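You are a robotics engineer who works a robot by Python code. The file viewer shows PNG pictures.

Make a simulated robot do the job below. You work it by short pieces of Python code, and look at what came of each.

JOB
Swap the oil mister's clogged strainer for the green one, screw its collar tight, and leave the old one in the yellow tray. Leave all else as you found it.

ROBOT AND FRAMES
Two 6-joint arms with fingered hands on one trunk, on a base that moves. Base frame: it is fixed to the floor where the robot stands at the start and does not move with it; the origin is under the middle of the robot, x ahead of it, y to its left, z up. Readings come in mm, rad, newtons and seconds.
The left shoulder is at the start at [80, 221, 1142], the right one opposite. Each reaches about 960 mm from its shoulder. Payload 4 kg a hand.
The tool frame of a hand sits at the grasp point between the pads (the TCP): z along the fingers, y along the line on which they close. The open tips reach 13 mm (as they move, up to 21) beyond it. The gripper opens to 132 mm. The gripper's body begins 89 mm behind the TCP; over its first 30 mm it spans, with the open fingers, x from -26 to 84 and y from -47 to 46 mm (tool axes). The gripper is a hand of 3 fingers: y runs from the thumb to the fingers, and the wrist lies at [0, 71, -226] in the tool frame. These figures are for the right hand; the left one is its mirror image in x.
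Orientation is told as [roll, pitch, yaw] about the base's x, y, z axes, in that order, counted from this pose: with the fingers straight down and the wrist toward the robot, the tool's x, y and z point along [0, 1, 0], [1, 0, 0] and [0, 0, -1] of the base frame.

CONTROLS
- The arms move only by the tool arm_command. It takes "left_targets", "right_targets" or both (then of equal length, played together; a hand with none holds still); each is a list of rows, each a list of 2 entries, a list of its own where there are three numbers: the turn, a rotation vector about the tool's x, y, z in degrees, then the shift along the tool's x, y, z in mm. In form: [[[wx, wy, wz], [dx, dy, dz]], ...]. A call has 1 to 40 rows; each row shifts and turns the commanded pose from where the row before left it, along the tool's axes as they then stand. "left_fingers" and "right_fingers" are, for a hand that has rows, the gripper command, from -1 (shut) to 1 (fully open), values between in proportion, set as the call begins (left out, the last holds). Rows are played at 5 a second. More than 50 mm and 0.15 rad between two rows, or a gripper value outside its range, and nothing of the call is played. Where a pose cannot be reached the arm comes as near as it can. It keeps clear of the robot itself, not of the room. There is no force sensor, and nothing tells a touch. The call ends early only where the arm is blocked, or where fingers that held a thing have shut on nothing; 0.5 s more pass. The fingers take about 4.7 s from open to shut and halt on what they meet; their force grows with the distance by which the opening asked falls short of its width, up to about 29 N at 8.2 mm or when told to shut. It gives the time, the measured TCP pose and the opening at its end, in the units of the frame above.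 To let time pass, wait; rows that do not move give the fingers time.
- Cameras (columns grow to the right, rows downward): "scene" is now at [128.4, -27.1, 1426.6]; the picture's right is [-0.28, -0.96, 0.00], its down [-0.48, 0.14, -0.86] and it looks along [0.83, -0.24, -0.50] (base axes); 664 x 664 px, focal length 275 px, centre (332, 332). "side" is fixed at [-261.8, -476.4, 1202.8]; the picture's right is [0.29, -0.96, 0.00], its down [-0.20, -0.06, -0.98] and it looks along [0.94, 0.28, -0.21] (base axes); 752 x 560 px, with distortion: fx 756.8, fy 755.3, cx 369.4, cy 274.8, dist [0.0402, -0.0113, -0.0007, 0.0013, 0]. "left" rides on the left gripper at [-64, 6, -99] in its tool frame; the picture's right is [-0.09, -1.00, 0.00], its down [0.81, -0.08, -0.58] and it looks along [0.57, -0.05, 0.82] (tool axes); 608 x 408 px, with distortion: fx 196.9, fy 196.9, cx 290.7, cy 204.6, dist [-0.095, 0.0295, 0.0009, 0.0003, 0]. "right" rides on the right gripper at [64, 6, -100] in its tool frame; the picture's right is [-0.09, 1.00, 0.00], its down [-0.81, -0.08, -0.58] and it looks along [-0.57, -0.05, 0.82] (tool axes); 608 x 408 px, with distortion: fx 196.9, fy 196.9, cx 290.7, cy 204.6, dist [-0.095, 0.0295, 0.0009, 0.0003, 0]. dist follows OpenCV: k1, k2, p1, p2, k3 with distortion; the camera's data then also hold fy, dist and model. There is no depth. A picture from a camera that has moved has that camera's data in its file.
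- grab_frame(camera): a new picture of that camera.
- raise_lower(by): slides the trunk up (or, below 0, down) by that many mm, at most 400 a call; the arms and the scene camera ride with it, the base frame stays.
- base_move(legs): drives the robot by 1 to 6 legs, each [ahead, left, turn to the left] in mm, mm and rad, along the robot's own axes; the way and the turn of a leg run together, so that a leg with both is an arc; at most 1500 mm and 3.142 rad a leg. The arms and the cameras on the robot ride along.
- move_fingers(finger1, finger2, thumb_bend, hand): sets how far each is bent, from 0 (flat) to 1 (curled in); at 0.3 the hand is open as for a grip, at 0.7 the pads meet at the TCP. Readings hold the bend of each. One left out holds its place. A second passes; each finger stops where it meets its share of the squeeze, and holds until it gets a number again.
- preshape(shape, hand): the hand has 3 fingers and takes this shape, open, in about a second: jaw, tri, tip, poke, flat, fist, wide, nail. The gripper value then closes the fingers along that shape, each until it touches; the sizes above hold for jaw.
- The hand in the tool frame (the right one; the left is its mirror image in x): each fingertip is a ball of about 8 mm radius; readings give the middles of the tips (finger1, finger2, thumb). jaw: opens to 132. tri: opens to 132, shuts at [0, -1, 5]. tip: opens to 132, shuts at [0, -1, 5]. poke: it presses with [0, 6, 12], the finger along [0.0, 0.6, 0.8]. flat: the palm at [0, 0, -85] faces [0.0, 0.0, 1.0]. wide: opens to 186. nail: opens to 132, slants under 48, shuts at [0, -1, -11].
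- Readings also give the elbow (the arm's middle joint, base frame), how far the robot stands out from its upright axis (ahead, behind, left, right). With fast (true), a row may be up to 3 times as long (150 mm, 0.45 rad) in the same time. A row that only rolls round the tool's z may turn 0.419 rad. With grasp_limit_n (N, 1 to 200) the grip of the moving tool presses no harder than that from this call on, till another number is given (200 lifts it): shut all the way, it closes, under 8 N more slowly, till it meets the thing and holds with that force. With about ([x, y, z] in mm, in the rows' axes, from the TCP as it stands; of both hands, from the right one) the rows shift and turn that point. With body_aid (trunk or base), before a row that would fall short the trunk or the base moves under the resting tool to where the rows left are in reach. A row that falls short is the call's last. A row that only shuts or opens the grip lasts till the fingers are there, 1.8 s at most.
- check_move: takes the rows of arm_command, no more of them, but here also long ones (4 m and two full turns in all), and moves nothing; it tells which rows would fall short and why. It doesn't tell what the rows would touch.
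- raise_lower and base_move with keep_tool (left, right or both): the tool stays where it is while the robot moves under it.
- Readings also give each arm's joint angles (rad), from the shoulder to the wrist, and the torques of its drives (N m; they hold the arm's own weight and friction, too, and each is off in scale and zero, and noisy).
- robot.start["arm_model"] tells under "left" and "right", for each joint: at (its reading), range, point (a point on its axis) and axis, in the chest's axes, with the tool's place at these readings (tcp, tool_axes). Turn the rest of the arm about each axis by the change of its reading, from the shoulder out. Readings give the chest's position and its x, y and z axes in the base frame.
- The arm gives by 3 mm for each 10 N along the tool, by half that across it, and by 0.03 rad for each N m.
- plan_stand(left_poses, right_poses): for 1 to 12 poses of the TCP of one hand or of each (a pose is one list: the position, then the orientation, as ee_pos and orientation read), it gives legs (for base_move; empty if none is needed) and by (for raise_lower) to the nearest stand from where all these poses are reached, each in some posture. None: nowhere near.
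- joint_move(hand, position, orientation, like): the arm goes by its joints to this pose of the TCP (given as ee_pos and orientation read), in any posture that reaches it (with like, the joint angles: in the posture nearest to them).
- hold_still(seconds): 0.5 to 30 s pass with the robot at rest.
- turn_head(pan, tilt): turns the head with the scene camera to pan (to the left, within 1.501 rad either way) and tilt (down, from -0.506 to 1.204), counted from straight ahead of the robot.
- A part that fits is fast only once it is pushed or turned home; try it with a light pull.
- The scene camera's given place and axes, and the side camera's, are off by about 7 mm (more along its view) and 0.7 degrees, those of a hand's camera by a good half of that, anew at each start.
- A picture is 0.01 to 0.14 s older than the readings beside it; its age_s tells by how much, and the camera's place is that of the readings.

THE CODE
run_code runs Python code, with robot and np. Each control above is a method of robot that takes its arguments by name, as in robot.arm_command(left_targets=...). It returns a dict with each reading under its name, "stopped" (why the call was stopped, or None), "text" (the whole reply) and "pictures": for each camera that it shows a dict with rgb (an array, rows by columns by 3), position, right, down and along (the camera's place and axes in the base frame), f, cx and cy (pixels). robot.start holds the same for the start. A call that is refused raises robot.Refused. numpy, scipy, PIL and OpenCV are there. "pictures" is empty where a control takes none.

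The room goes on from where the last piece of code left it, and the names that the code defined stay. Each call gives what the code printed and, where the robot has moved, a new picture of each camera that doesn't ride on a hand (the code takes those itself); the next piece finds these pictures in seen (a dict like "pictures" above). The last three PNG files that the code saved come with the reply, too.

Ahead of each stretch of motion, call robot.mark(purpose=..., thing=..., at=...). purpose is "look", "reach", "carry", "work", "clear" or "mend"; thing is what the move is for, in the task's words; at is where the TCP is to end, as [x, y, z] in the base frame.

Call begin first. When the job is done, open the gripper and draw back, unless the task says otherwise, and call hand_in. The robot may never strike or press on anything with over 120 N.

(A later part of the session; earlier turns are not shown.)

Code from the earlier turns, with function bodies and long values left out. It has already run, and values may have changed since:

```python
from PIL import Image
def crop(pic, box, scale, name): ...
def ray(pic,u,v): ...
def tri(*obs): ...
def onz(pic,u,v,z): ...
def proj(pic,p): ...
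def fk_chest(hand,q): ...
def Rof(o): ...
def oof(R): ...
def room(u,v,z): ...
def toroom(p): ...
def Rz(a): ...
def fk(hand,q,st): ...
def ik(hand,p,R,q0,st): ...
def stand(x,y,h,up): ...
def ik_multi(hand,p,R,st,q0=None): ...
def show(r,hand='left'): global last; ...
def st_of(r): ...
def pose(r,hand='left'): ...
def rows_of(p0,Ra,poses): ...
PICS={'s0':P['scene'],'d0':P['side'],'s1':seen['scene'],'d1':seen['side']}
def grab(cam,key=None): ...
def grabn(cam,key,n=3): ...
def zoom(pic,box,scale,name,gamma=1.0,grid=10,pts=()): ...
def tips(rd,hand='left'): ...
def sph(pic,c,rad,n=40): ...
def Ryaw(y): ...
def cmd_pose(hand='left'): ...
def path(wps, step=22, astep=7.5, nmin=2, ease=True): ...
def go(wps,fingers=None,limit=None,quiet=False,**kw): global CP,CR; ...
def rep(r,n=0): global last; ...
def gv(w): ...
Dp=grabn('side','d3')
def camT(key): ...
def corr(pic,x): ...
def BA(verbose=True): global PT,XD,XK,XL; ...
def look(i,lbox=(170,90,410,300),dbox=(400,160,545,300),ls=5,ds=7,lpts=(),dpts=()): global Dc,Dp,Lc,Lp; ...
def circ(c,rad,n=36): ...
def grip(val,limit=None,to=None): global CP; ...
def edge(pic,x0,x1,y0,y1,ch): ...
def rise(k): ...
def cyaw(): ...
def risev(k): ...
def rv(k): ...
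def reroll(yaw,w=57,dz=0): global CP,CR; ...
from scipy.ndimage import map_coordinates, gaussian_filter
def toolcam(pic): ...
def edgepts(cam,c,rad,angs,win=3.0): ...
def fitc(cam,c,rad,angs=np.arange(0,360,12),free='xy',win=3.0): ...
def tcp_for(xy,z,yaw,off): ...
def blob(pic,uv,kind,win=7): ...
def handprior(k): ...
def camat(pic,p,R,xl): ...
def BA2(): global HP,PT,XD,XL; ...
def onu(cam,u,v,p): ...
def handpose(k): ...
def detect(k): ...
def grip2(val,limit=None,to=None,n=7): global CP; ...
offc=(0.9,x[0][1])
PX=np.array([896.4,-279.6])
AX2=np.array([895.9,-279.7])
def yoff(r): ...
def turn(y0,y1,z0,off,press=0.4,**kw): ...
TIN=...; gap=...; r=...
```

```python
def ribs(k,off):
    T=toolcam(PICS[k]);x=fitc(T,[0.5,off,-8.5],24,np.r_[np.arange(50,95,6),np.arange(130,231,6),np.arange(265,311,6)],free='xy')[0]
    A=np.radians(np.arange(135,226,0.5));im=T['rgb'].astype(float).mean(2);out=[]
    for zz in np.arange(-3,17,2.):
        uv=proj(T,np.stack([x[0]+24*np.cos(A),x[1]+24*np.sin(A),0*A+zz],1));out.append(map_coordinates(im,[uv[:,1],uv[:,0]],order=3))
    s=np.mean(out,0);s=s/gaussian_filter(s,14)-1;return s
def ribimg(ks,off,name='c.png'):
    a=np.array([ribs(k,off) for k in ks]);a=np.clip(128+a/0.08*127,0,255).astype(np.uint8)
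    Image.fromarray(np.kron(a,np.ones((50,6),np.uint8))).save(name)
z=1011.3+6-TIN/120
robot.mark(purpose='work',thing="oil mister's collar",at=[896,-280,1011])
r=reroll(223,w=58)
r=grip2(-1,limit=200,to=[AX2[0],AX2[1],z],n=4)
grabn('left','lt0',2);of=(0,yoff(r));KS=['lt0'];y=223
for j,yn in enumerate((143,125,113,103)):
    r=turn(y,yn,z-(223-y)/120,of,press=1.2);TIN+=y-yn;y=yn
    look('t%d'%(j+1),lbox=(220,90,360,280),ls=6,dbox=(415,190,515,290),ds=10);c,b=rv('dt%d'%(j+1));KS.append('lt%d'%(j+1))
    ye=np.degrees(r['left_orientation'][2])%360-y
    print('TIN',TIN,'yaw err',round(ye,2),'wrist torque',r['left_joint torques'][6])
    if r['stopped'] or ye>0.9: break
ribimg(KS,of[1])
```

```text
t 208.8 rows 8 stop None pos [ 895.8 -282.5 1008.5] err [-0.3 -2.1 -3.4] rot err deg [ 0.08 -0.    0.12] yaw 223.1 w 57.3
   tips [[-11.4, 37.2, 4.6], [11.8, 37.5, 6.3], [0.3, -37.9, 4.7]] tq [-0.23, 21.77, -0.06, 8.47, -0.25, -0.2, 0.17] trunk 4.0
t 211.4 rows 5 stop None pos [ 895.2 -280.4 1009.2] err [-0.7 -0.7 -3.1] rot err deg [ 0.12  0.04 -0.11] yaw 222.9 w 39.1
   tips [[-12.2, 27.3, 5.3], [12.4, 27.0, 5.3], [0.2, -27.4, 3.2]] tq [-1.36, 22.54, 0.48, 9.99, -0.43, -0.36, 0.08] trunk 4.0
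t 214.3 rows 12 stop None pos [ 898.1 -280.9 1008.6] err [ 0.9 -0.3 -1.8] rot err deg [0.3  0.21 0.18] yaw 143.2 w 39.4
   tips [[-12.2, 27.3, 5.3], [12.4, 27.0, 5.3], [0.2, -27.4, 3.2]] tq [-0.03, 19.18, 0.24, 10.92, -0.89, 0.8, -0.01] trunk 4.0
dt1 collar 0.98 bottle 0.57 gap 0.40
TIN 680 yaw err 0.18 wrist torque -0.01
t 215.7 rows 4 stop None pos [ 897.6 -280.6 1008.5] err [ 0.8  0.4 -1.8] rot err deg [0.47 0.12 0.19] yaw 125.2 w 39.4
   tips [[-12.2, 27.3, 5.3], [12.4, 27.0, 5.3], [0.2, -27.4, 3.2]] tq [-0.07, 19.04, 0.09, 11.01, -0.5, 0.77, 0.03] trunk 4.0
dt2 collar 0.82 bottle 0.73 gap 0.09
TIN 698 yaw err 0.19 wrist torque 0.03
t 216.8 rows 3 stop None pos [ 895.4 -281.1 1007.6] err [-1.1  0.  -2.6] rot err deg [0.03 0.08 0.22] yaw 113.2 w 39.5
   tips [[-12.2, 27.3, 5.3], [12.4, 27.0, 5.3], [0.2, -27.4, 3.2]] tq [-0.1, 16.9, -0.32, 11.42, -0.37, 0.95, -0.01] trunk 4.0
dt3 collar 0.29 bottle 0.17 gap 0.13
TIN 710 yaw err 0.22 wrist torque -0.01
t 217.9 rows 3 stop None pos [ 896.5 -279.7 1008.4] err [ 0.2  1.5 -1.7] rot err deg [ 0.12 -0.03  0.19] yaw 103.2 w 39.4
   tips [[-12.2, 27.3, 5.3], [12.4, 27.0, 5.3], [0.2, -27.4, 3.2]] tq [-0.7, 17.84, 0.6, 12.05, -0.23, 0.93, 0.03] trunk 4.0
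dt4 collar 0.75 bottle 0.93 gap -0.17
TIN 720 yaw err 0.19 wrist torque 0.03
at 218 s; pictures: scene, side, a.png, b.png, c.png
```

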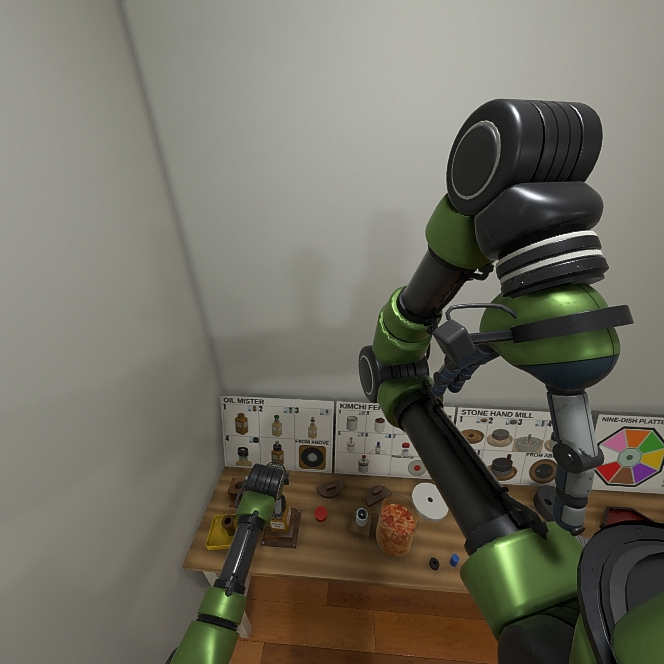

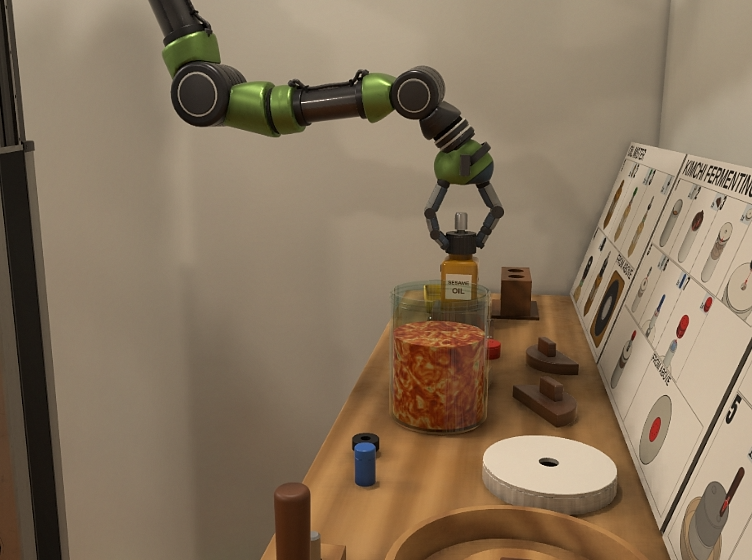

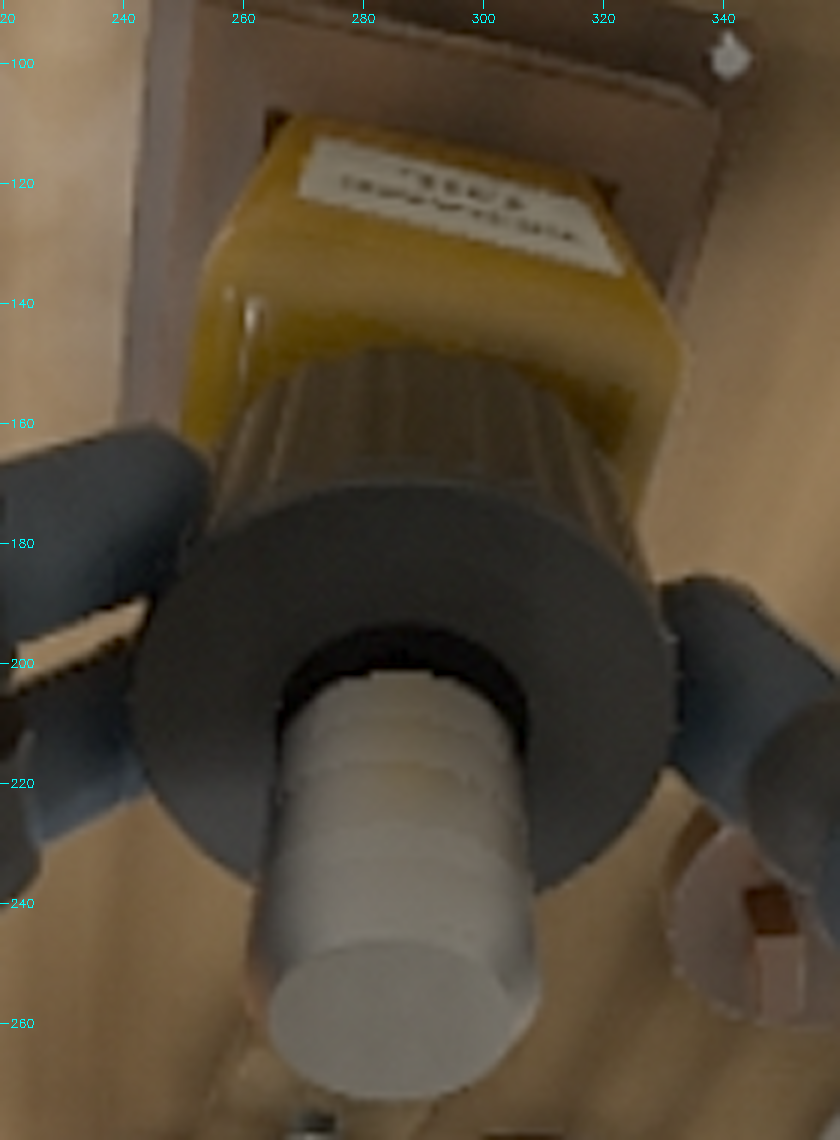

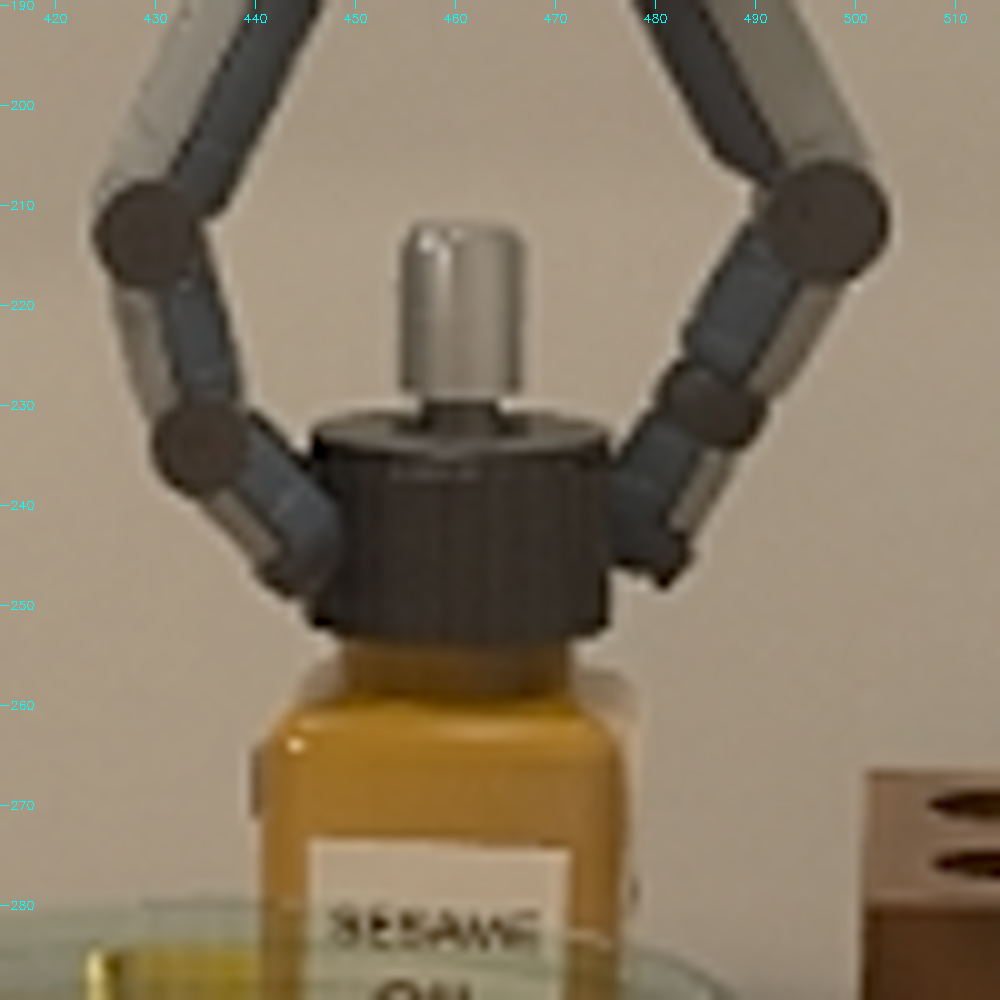

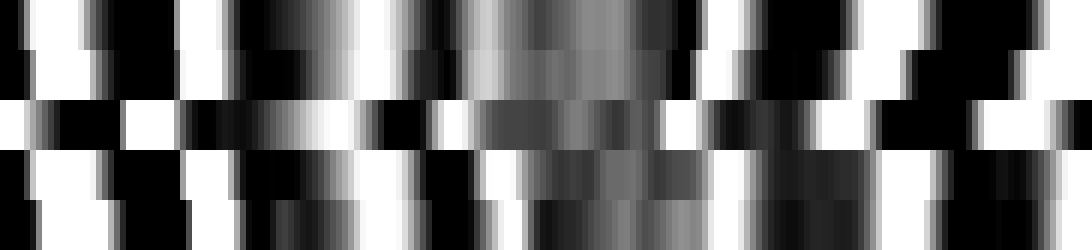

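```python
def ribs(k,off):
    T=toolcam(PICS[k]);A=np.radians(np.arange(135,226,0.5));im=T['rgb'].astype(float).mean(2);out=[]
    for zz in np.arange(-5,15,2.):
        uv=proj(T,np.stack([0.8+24*np.cos(A),off+24*np.sin(A),0*A+zz],1));out.append(map_coordinates(im,[uv[:,1],uv[:,0]],order=3))
    s=np.mean(out,0);return s/gaussian_filter(s,14)-1
def slip(k0,k1,off):
    a,b=ribs(k0,off),ribs(k1,off);sh=np.arange(-14,15);c=[np.corrcoef(a[15:-15],np.roll(b,-s)[15:-15])[0,1] for s in sh];return sh[int(np.argmax(c))]*0.5,round(max(c),2)
print([slip('lt0',k,of[1]) for k in KS])
robot.mark(purpose='work',thing="oil mister's collar",at=[896,-280,1010])
r=reroll(200,w=58);grabn('side','d64',2);rv('d64')
p,R,n,e=cmd_pose();print(p,np.degrees(oof(R)));CP,CR=p,R
z=1009.5
r=grip2(-1,limit=200,to=[AX2[0],AX2[1],z],n=4)
grabn('left','lv0',2);of=(0,yoff(r));KS=['lv0'];y=200
for j,yn in enumerate((190,180,168,154,140)):
    r=go([tcp_for(AX2,z-1.2-(200-yn)/120,yn,of)]);TIN+=y-yn;y=yn
    look('v%d'%(j+1),lbox=(220,90,360,280),ls=6,dbox=(415,190,515,290),ds=10);c,b=rv('dv%d'%(j+1));KS.append('lv%d'%(j+1))
    ye=np.degrees(r['left_orientation'][2])%360-y;s=slip('lv0',KS[-1],of[1])
    print('TIN',TIN,'yaw err',round(ye,2),'wrist torque',r['left_joint torques'][6],'slip',s)
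    if r['stopped'] or ye>0.8 or abs(s[0])>2 or r['left_joint torques'][6]<-0.25: break
ribimg(KS,of[1])
```

```text
[(np.float64(0.0), np.float64(1.0)), (np.float64(-0.5), np.float64(0.98)), (np.float64(-0.5), np.float64(0.94)), (np.float64(0.0), np.float64(0.93)), (np.float64(0.0), np.float64(0.91))]
t 221.4 rows 7 stop None pos [ 897.6 -283.  1008.5] err [ 1.3 -1.8 -1.6] rot err deg [-0.12 -0.17 -0.08] yaw 199.9 w 58.0
   tips [[-12.4, 36.6, 5.6], [12.2, 36.8, 4.4], [0.5, -38.1, 4.5]] tq [-0.88, 20.36, -0.19, 8.58, -0.37, 0.12, 0.16] trunk 4.0
d64 collar -0.10 bottle 0.01 gap -0.10
[ 896.10957443 -281.28889594 1008.08869967] [  -0.01125202    0.03697631 -160.00541573]
t 223.7 rows 5 stop None pos [ 895.7 -279.9 1009.1] err [-0.2 -0.2 -0.4] rot err deg [-0.29 -0.07 -0.19] yaw 199.8 w 39.9
   tips [[-12.3, 27.4, 5.3], [12.1, 26.7, 5.1], [-0.4, -27.9, 2.9]] tq [-0.42, 20.83, 0.34, 10.05, -0.73, -0.25, 0.0] trunk 4.0
t 224.7 rows 3 stop None pos [ 898.  -279.6 1008.3] err [ 0.8 -0.1  0.1] rot err deg [-0.05  0.28  0.29] yaw 190.3 w 39.9
   tips [[-11.6, 28.4, 5.2], [12.1, 26.7, 5.1], [-0.4, -27.9, 2.9]] tq [0.64, 18.97, 0.17, 9.53, -1.02, -0.1, -0.04] trunk 4.0
dv1 collar 0.31 bottle 0.14 gap 0.17
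TIN 730 yaw err 0.29 wrist torque -0.04 slip (np.float64(-0.5), np.float64(0.98))
t 225.8 rows 3 stop None pos [ 897.  -279.4 1008.1] err [-0.2  0.3 -0. ] rot err deg [0.29 0.34 0.38] yaw 180.4 w 39.9
   tips [[-11.6, 28.4, 5.2], [12.1, 26.7, 5.1], [-0.4, -27.9, 2.9]] tq [1.17, 18.64, -0.26, 9.34, -0.9, 0.27, 0.01] trunk 4.0
dv2 collar 0.24 bottle 0.12 gap 0.12
TIN 740 yaw err 0.38 wrist torque 0.01 slip (np.float64(-0.5), np.float64(0.96))
t 226.8 rows 3 stop None pos [ 896.8 -279.6 1008.2] err [-0.3  0.4  0.2] rot err deg [0.17 0.26 0.74] yaw 168.7 w 39.9
   tips [[-11.6, 28.4, 5.2], [12.1, 26.7, 5.1], [-0.4, -27.9, 2.9]] tq [0.79, 18.65, 0.31, 10.44, -1.15, 0.25, -0.43] trunk 4.0
dv3 collar -0.02 bottle 0.13 gap -0.15
TIN 752 yaw err 0.74 wrist torque -0.43 slip (np.float64(-1.5), np.float64(0.94))
at 227 s; pictures: scene, side, a.png, b.png, c.png
```

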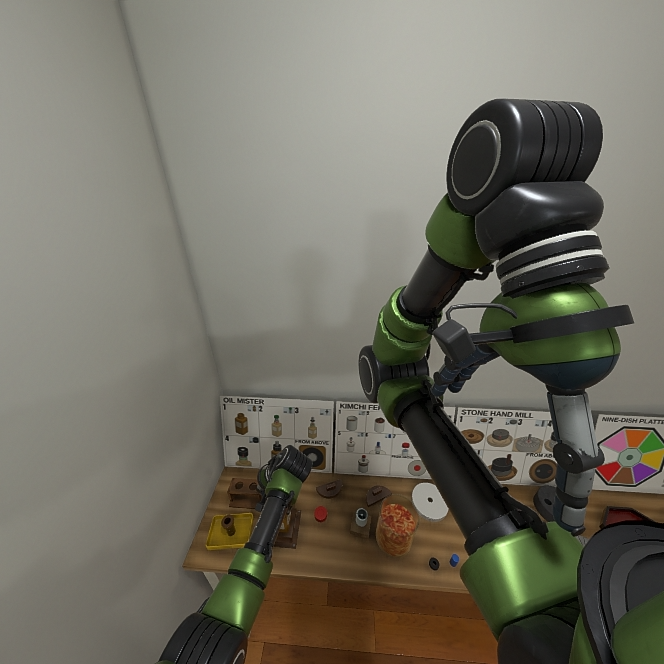

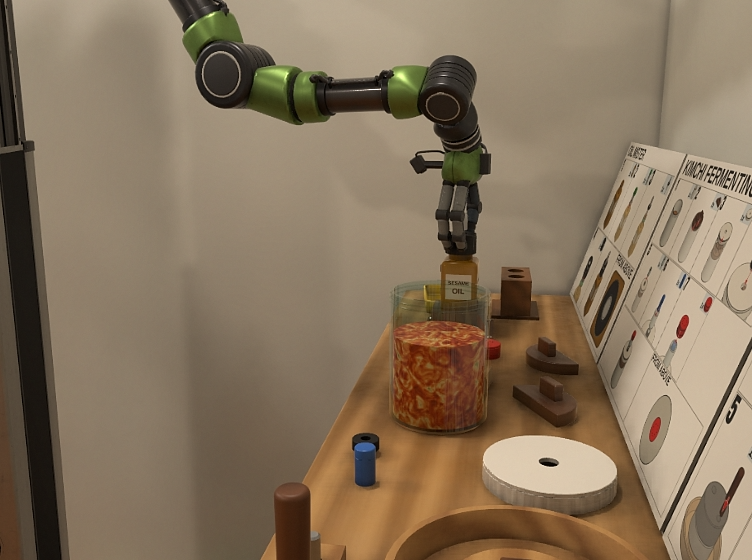

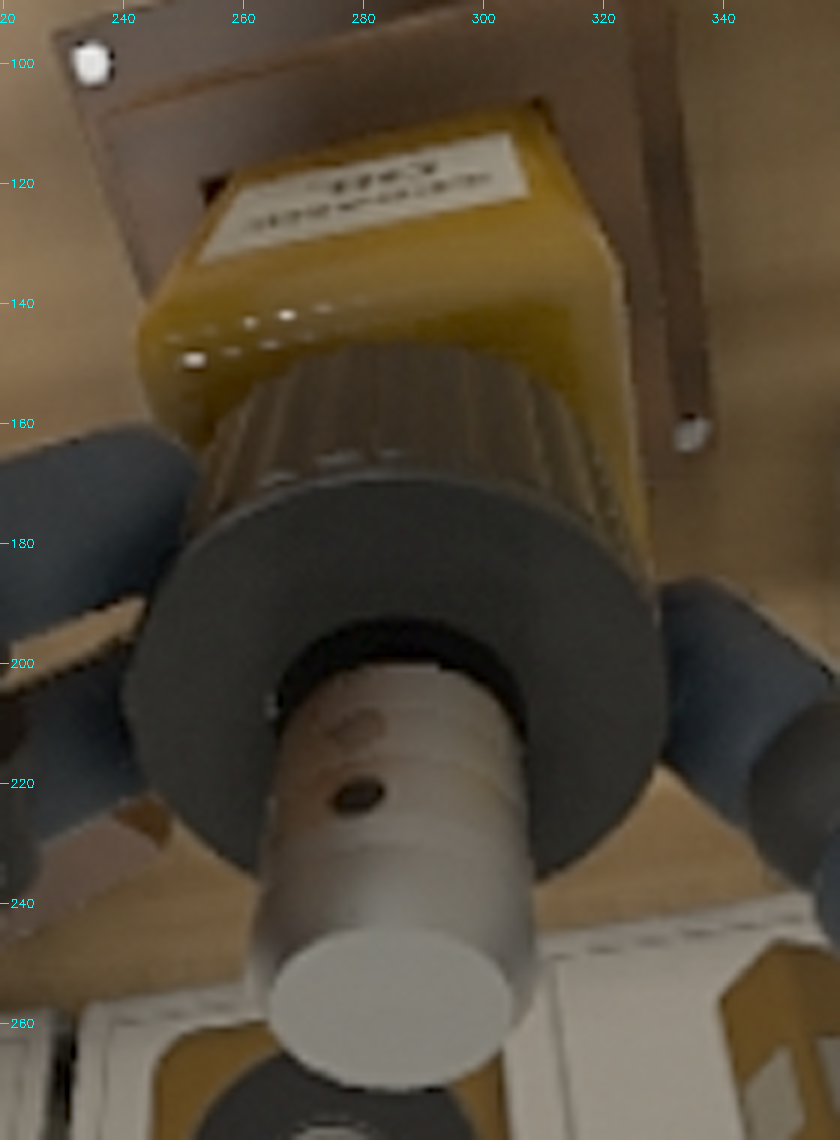

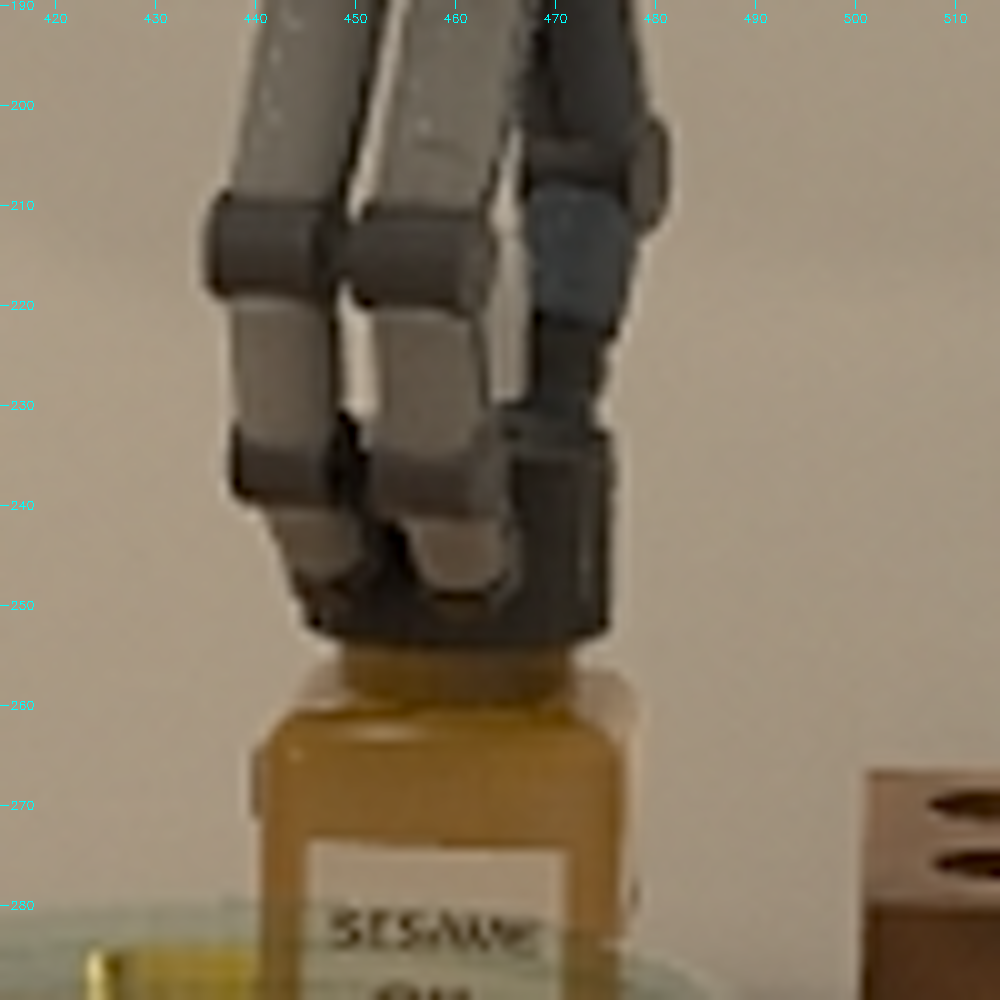

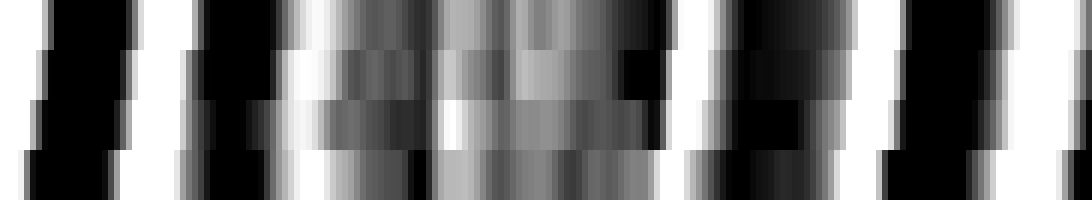

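```python
yn=163
r=go([tcp_for(AX2,z-1.2-(200-yn)/120,yn,of)],nmin=3);TIN+=y-yn;y=yn
look('v4',lbox=(220,90,360,280),ls=6,dbox=(415,190,515,290),ds=10);c,b=rv('dv4');KS.append('lv4')
ye=np.degrees(r['left_orientation'][2])%360-y
print('TIN',TIN,'yaw err',round(ye,2),'wrist torque',r['left_joint torques'][6],'slip',slip('lv3','lv4',of[1]))
ribimg(KS,of[1])
```

```text
t 227.8 rows 3 stop None pos [ 896.8 -279.6 1008. ] err [-0.3  0.5  0. ] rot err deg [0.03 0.29 0.92] yaw 163.9 w 40.1
   tips [[-12.0, 27.1, 4.8], [12.1, 26.7, 5.1], [-0.4, -27.9, 2.9]] tq [0.65, 16.66, 0.76, 9.55, -0.91, 0.23, -0.5] trunk 4.0
dv4 collar 0.03 bottle 0.15 gap -0.12
TIN 757 yaw err 0.92 wrist torque -0.5 slip (np.float64(-0.5), np.float64(0.97))
at 228 s; pictures: scene, side, a.png, b.png, c.png
```

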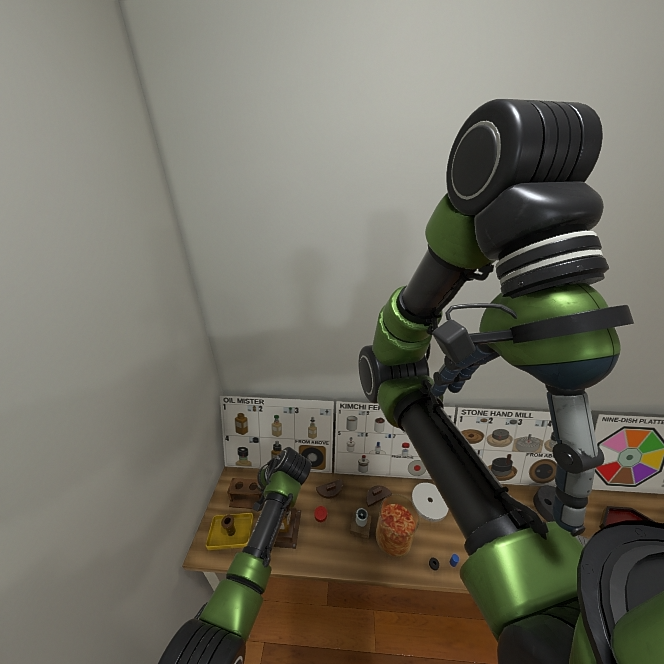

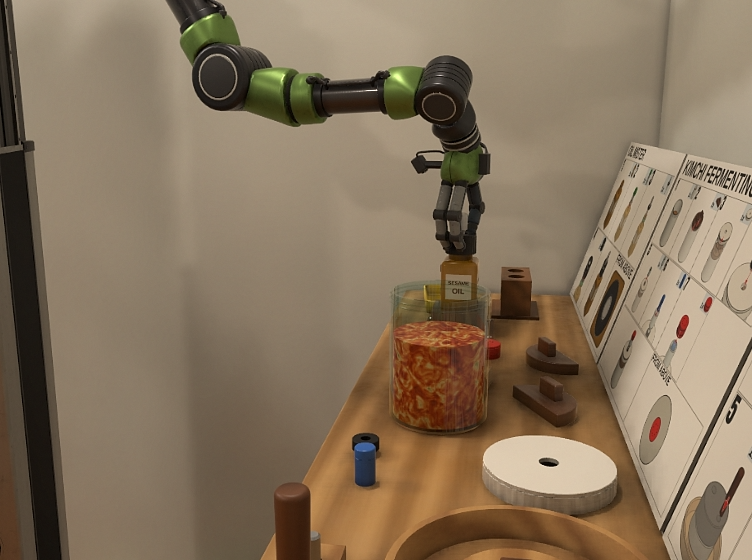

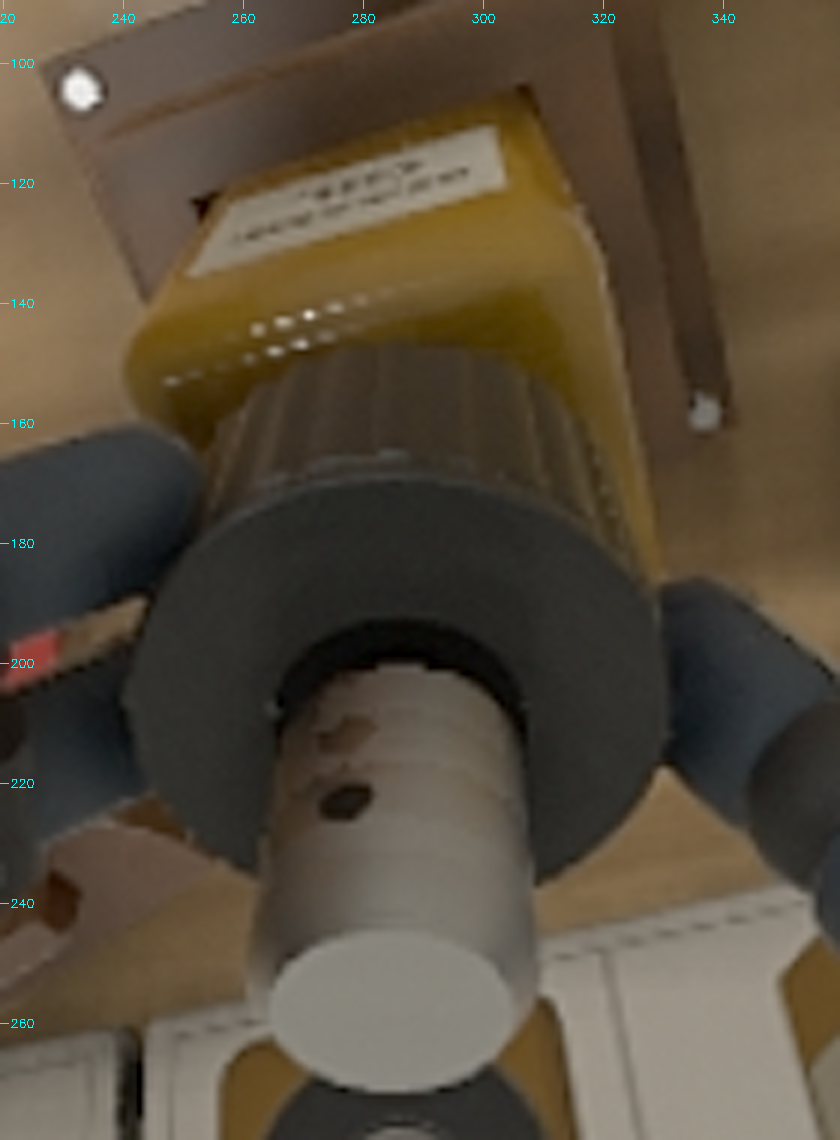

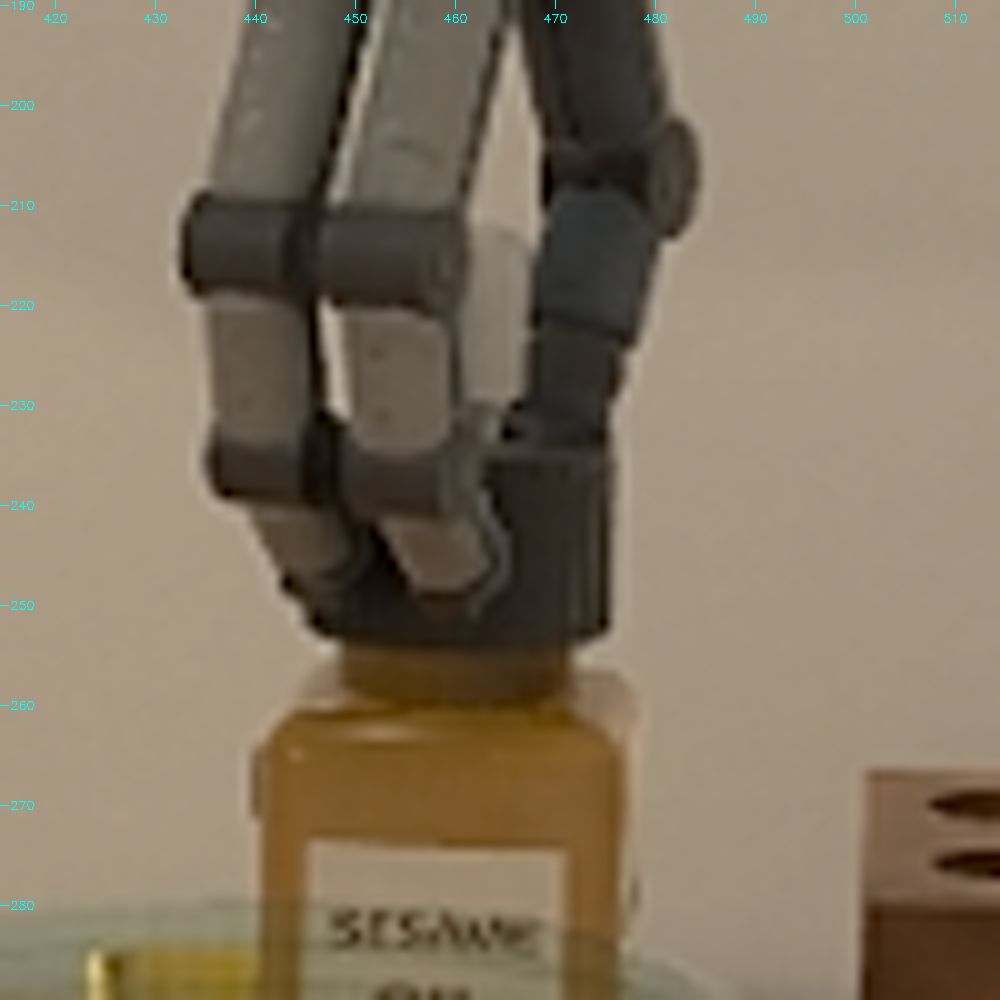

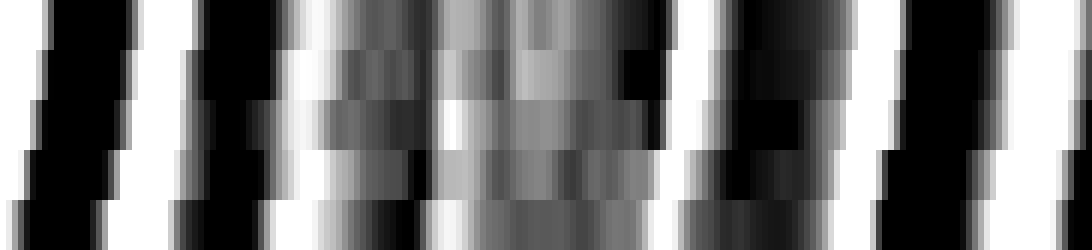

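```python
for j,yn in enumerate((158,153,148,143)):
    r=go([tcp_for(AX2,z-1.2-(200-yn)/120,yn,of)],nmin=2);TIN+=y-yn;y=yn
    k='v%d'%(j+5);look(k,lbox=(220,90,360,280),ls=6,dbox=(415,190,515,290),ds=10);c,b=rv('d'+k);KS.append('l'+k)
    ye=np.degrees(r['left_orientation'][2])%360-y;s=slip(KS[-2],KS[-1],of[1])
    print('TIN',TIN,'yaw err',round(ye,2),'wrist torque',r['left_joint torques'][6],'slip',s)
    if r['stopped'] or ye>1.8 or abs(s[0])>=2 or r['left_joint torques'][6]<-0.9: break
ribimg(KS,of[1])
```

```text
t 228.7 rows 2 stop None pos [ 896.6 -279.6 1008. ] err [-0.5  0.6  0.1] rot err deg [0.14 0.19 0.88] yaw 158.9 w 40.1
   tips [[-12.0, 27.1, 4.8], [12.1, 26.7, 5.1], [-0.4, -27.9, 2.9]] tq [0.28, 16.56, 0.18, 9.42, -1.04, 0.33, -0.55] trunk 4.0
dv5 collar -0.05 bottle 0.12 gap -0.18
TIN 762 yaw err 0.88 wrist torque -0.55 slip (np.float64(-1.0), np.float64(0.98))
t 229.5 rows 2 stop None pos [ 896.5 -279.6 1007.9] err [-0.5  0.7 -0. ] rot err deg [-0.03  0.2   1.47] yaw 154.5 w 40.2
   tips [[-12.0, 27.1, 4.8], [11.9, 25.6, 4.7], [-0.4, -27.9, 2.9]] tq [-1.57, 15.57, -0.43, 9.4, -0.51, 0.35, -0.75] trunk 4.0
dv6 collar 0.03 bottle 0.09 gap -0.06
TIN 767 yaw err 1.47 wrist torque -0.75 slip (np.float64(-0.5), np.float64(0.98))
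t 230.3 rows 2 stop None pos [ 894.8 -281.1 1008.4] err [-2.2 -0.7  0.5] rot err deg [ 0.22 -0.2   1.6 ] yaw 149.6 w 40.3
   tips [[-12.0, 27.1, 4.8], [11.9, 25.6, 4.7], [-0.4, -27.9, 2.9]] tq [-1.22, 17.4, -0.19, 10.26, -0.54, 0.6, -0.74] trunk 4.0
dv7 collar 0.07 bottle 0.09 gap -0.02
TIN 772 yaw err 1.6 wrist torque -0.74 slip (np.float64(-2.5), np.float64(0.89))
at 230 s; pictures: scene, side, a.png, b.png, c.png
```

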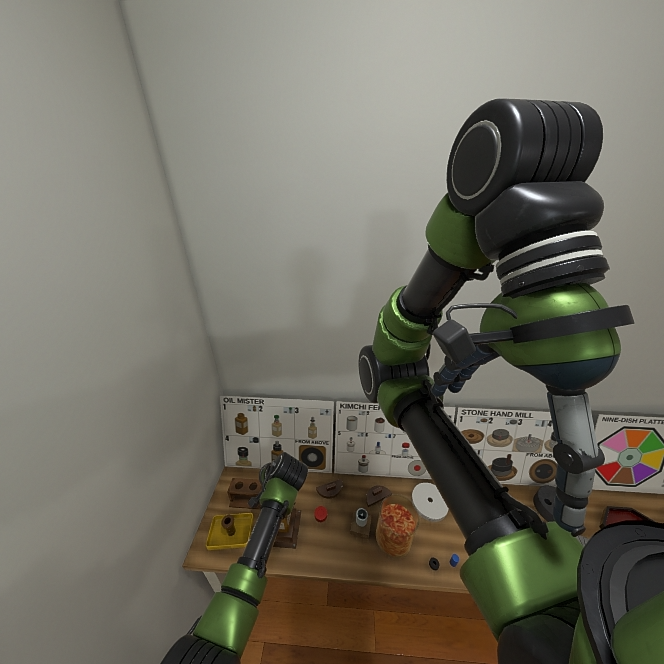

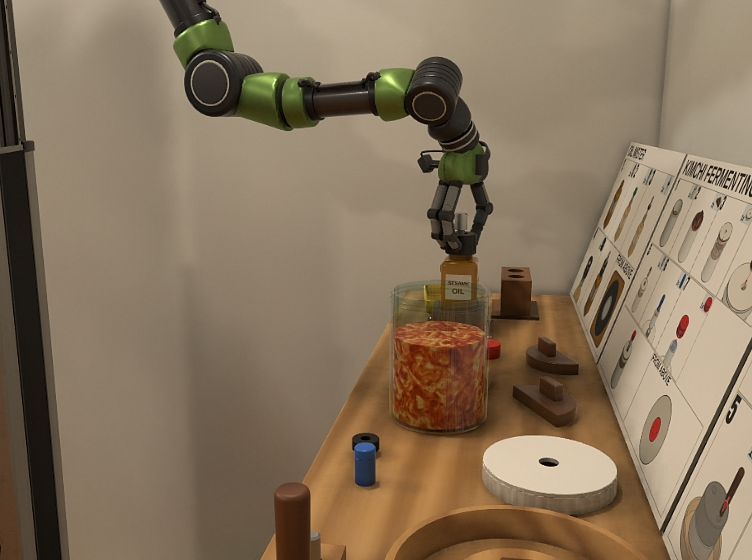

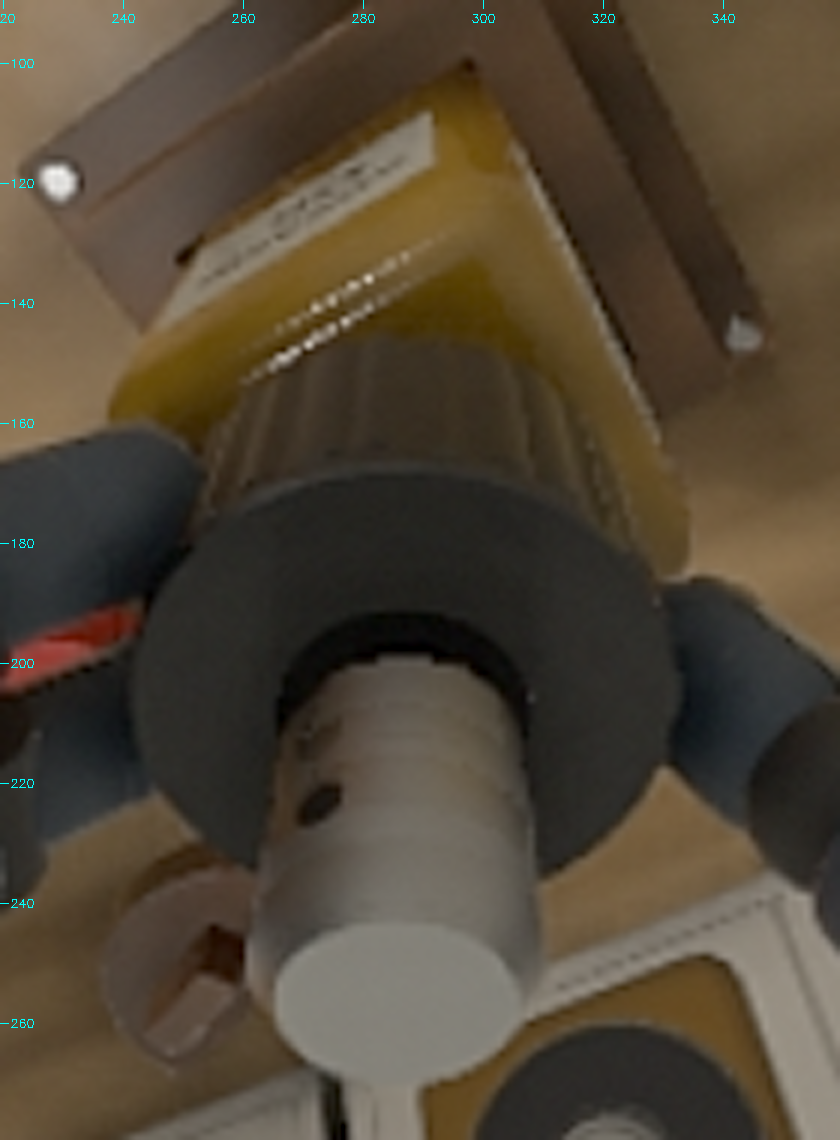

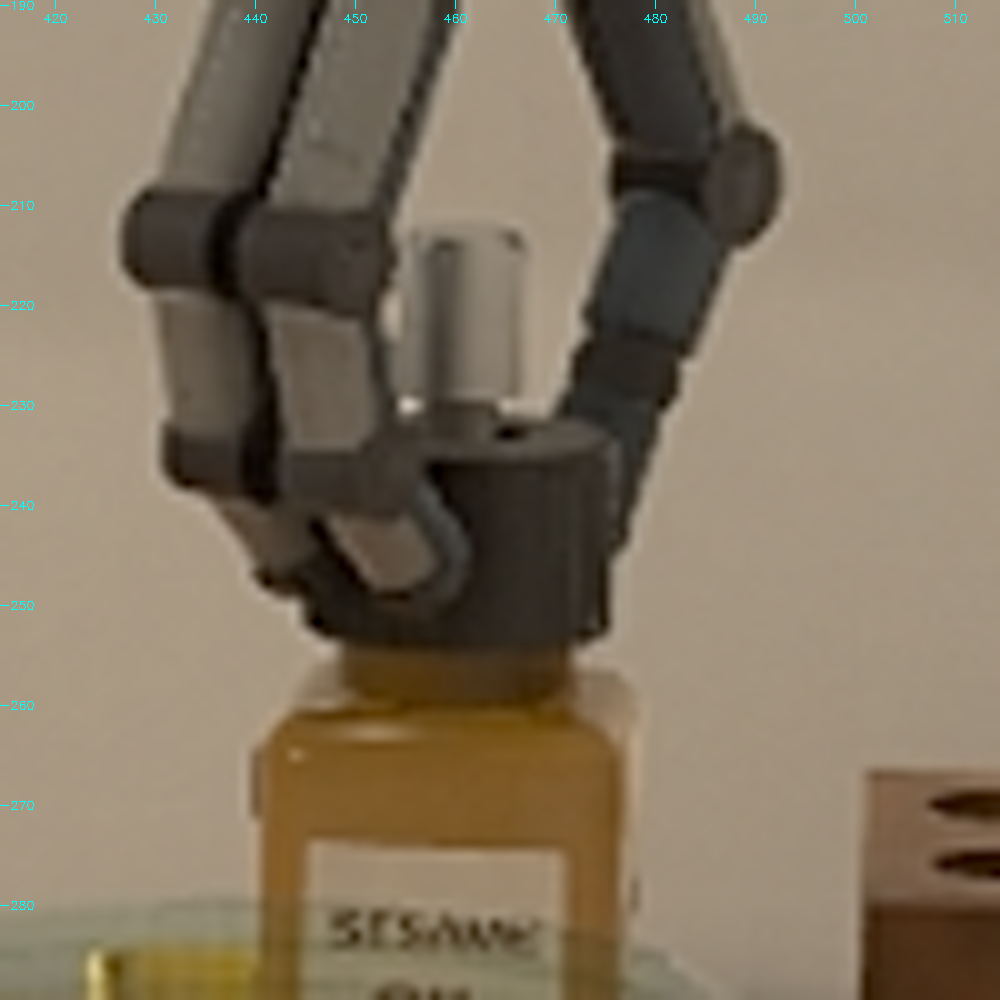

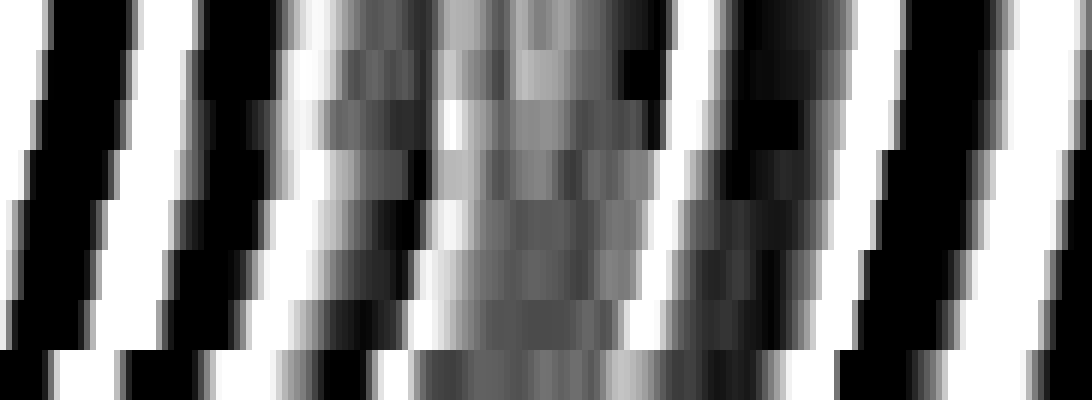

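```python
robot.mark(purpose='clear',thing="oil mister's collar",at=[895,-185,1150])
r=grip(gv(66))
r=go([([CP[0],CP[1],1070],148),([896,-250,1120],148),([895,-185,1150],148)],fingers=1,step=15)
look(70,lbox=(130,40,480,290),ls=3.5,dbox=(380,180,560,340),ds=6);rv('d70')
Sp=grabn('scene','s70',2)
a=np.hstack([PICS['d1']['rgb'][180:,250:700],Dp['rgb'][180:,250:700]]);Image.fromarray(a).resize((1350,570),Image.LANCZOS).save('c.png')
```

```text
t 232.5 rows 1 stop None pos [ 894.9 -280.7 1008. ] err [-2.1 -0.3  0.1] rot err deg [ 0.23 -0.28  0.05] yaw 148.1 w 66.6
   tips [[-11.2, 40.3, 5.3], [11.8, 40.9, 4.9], [-0.2, -41.7, 3.9]] tq [-0.5, 17.36, 0.18, 9.3, -0.5, 0.38, 0.25] trunk 4.0
t 235.7 rows 14 stop None pos [ 894.3 -186.3 1150.8] err [-0.7 -1.3  0.8] rot err deg [ 0.07 -0.32  0.05] yaw 148.1 w 130.0
   tips [[-12.5, 74.4, 4.9], [12.0, 74.3, 5.2], [-0.1, -75.4, 3.8]] tq [-0.65, 12.71, 0.23, 8.47, -0.45, 0.33, 0.1] trunk 4.0
d70 collar 0.01 bottle 0.08 gap -0.07
at 236 s; pictures: scene, side, a.png, b.png, c.png
```

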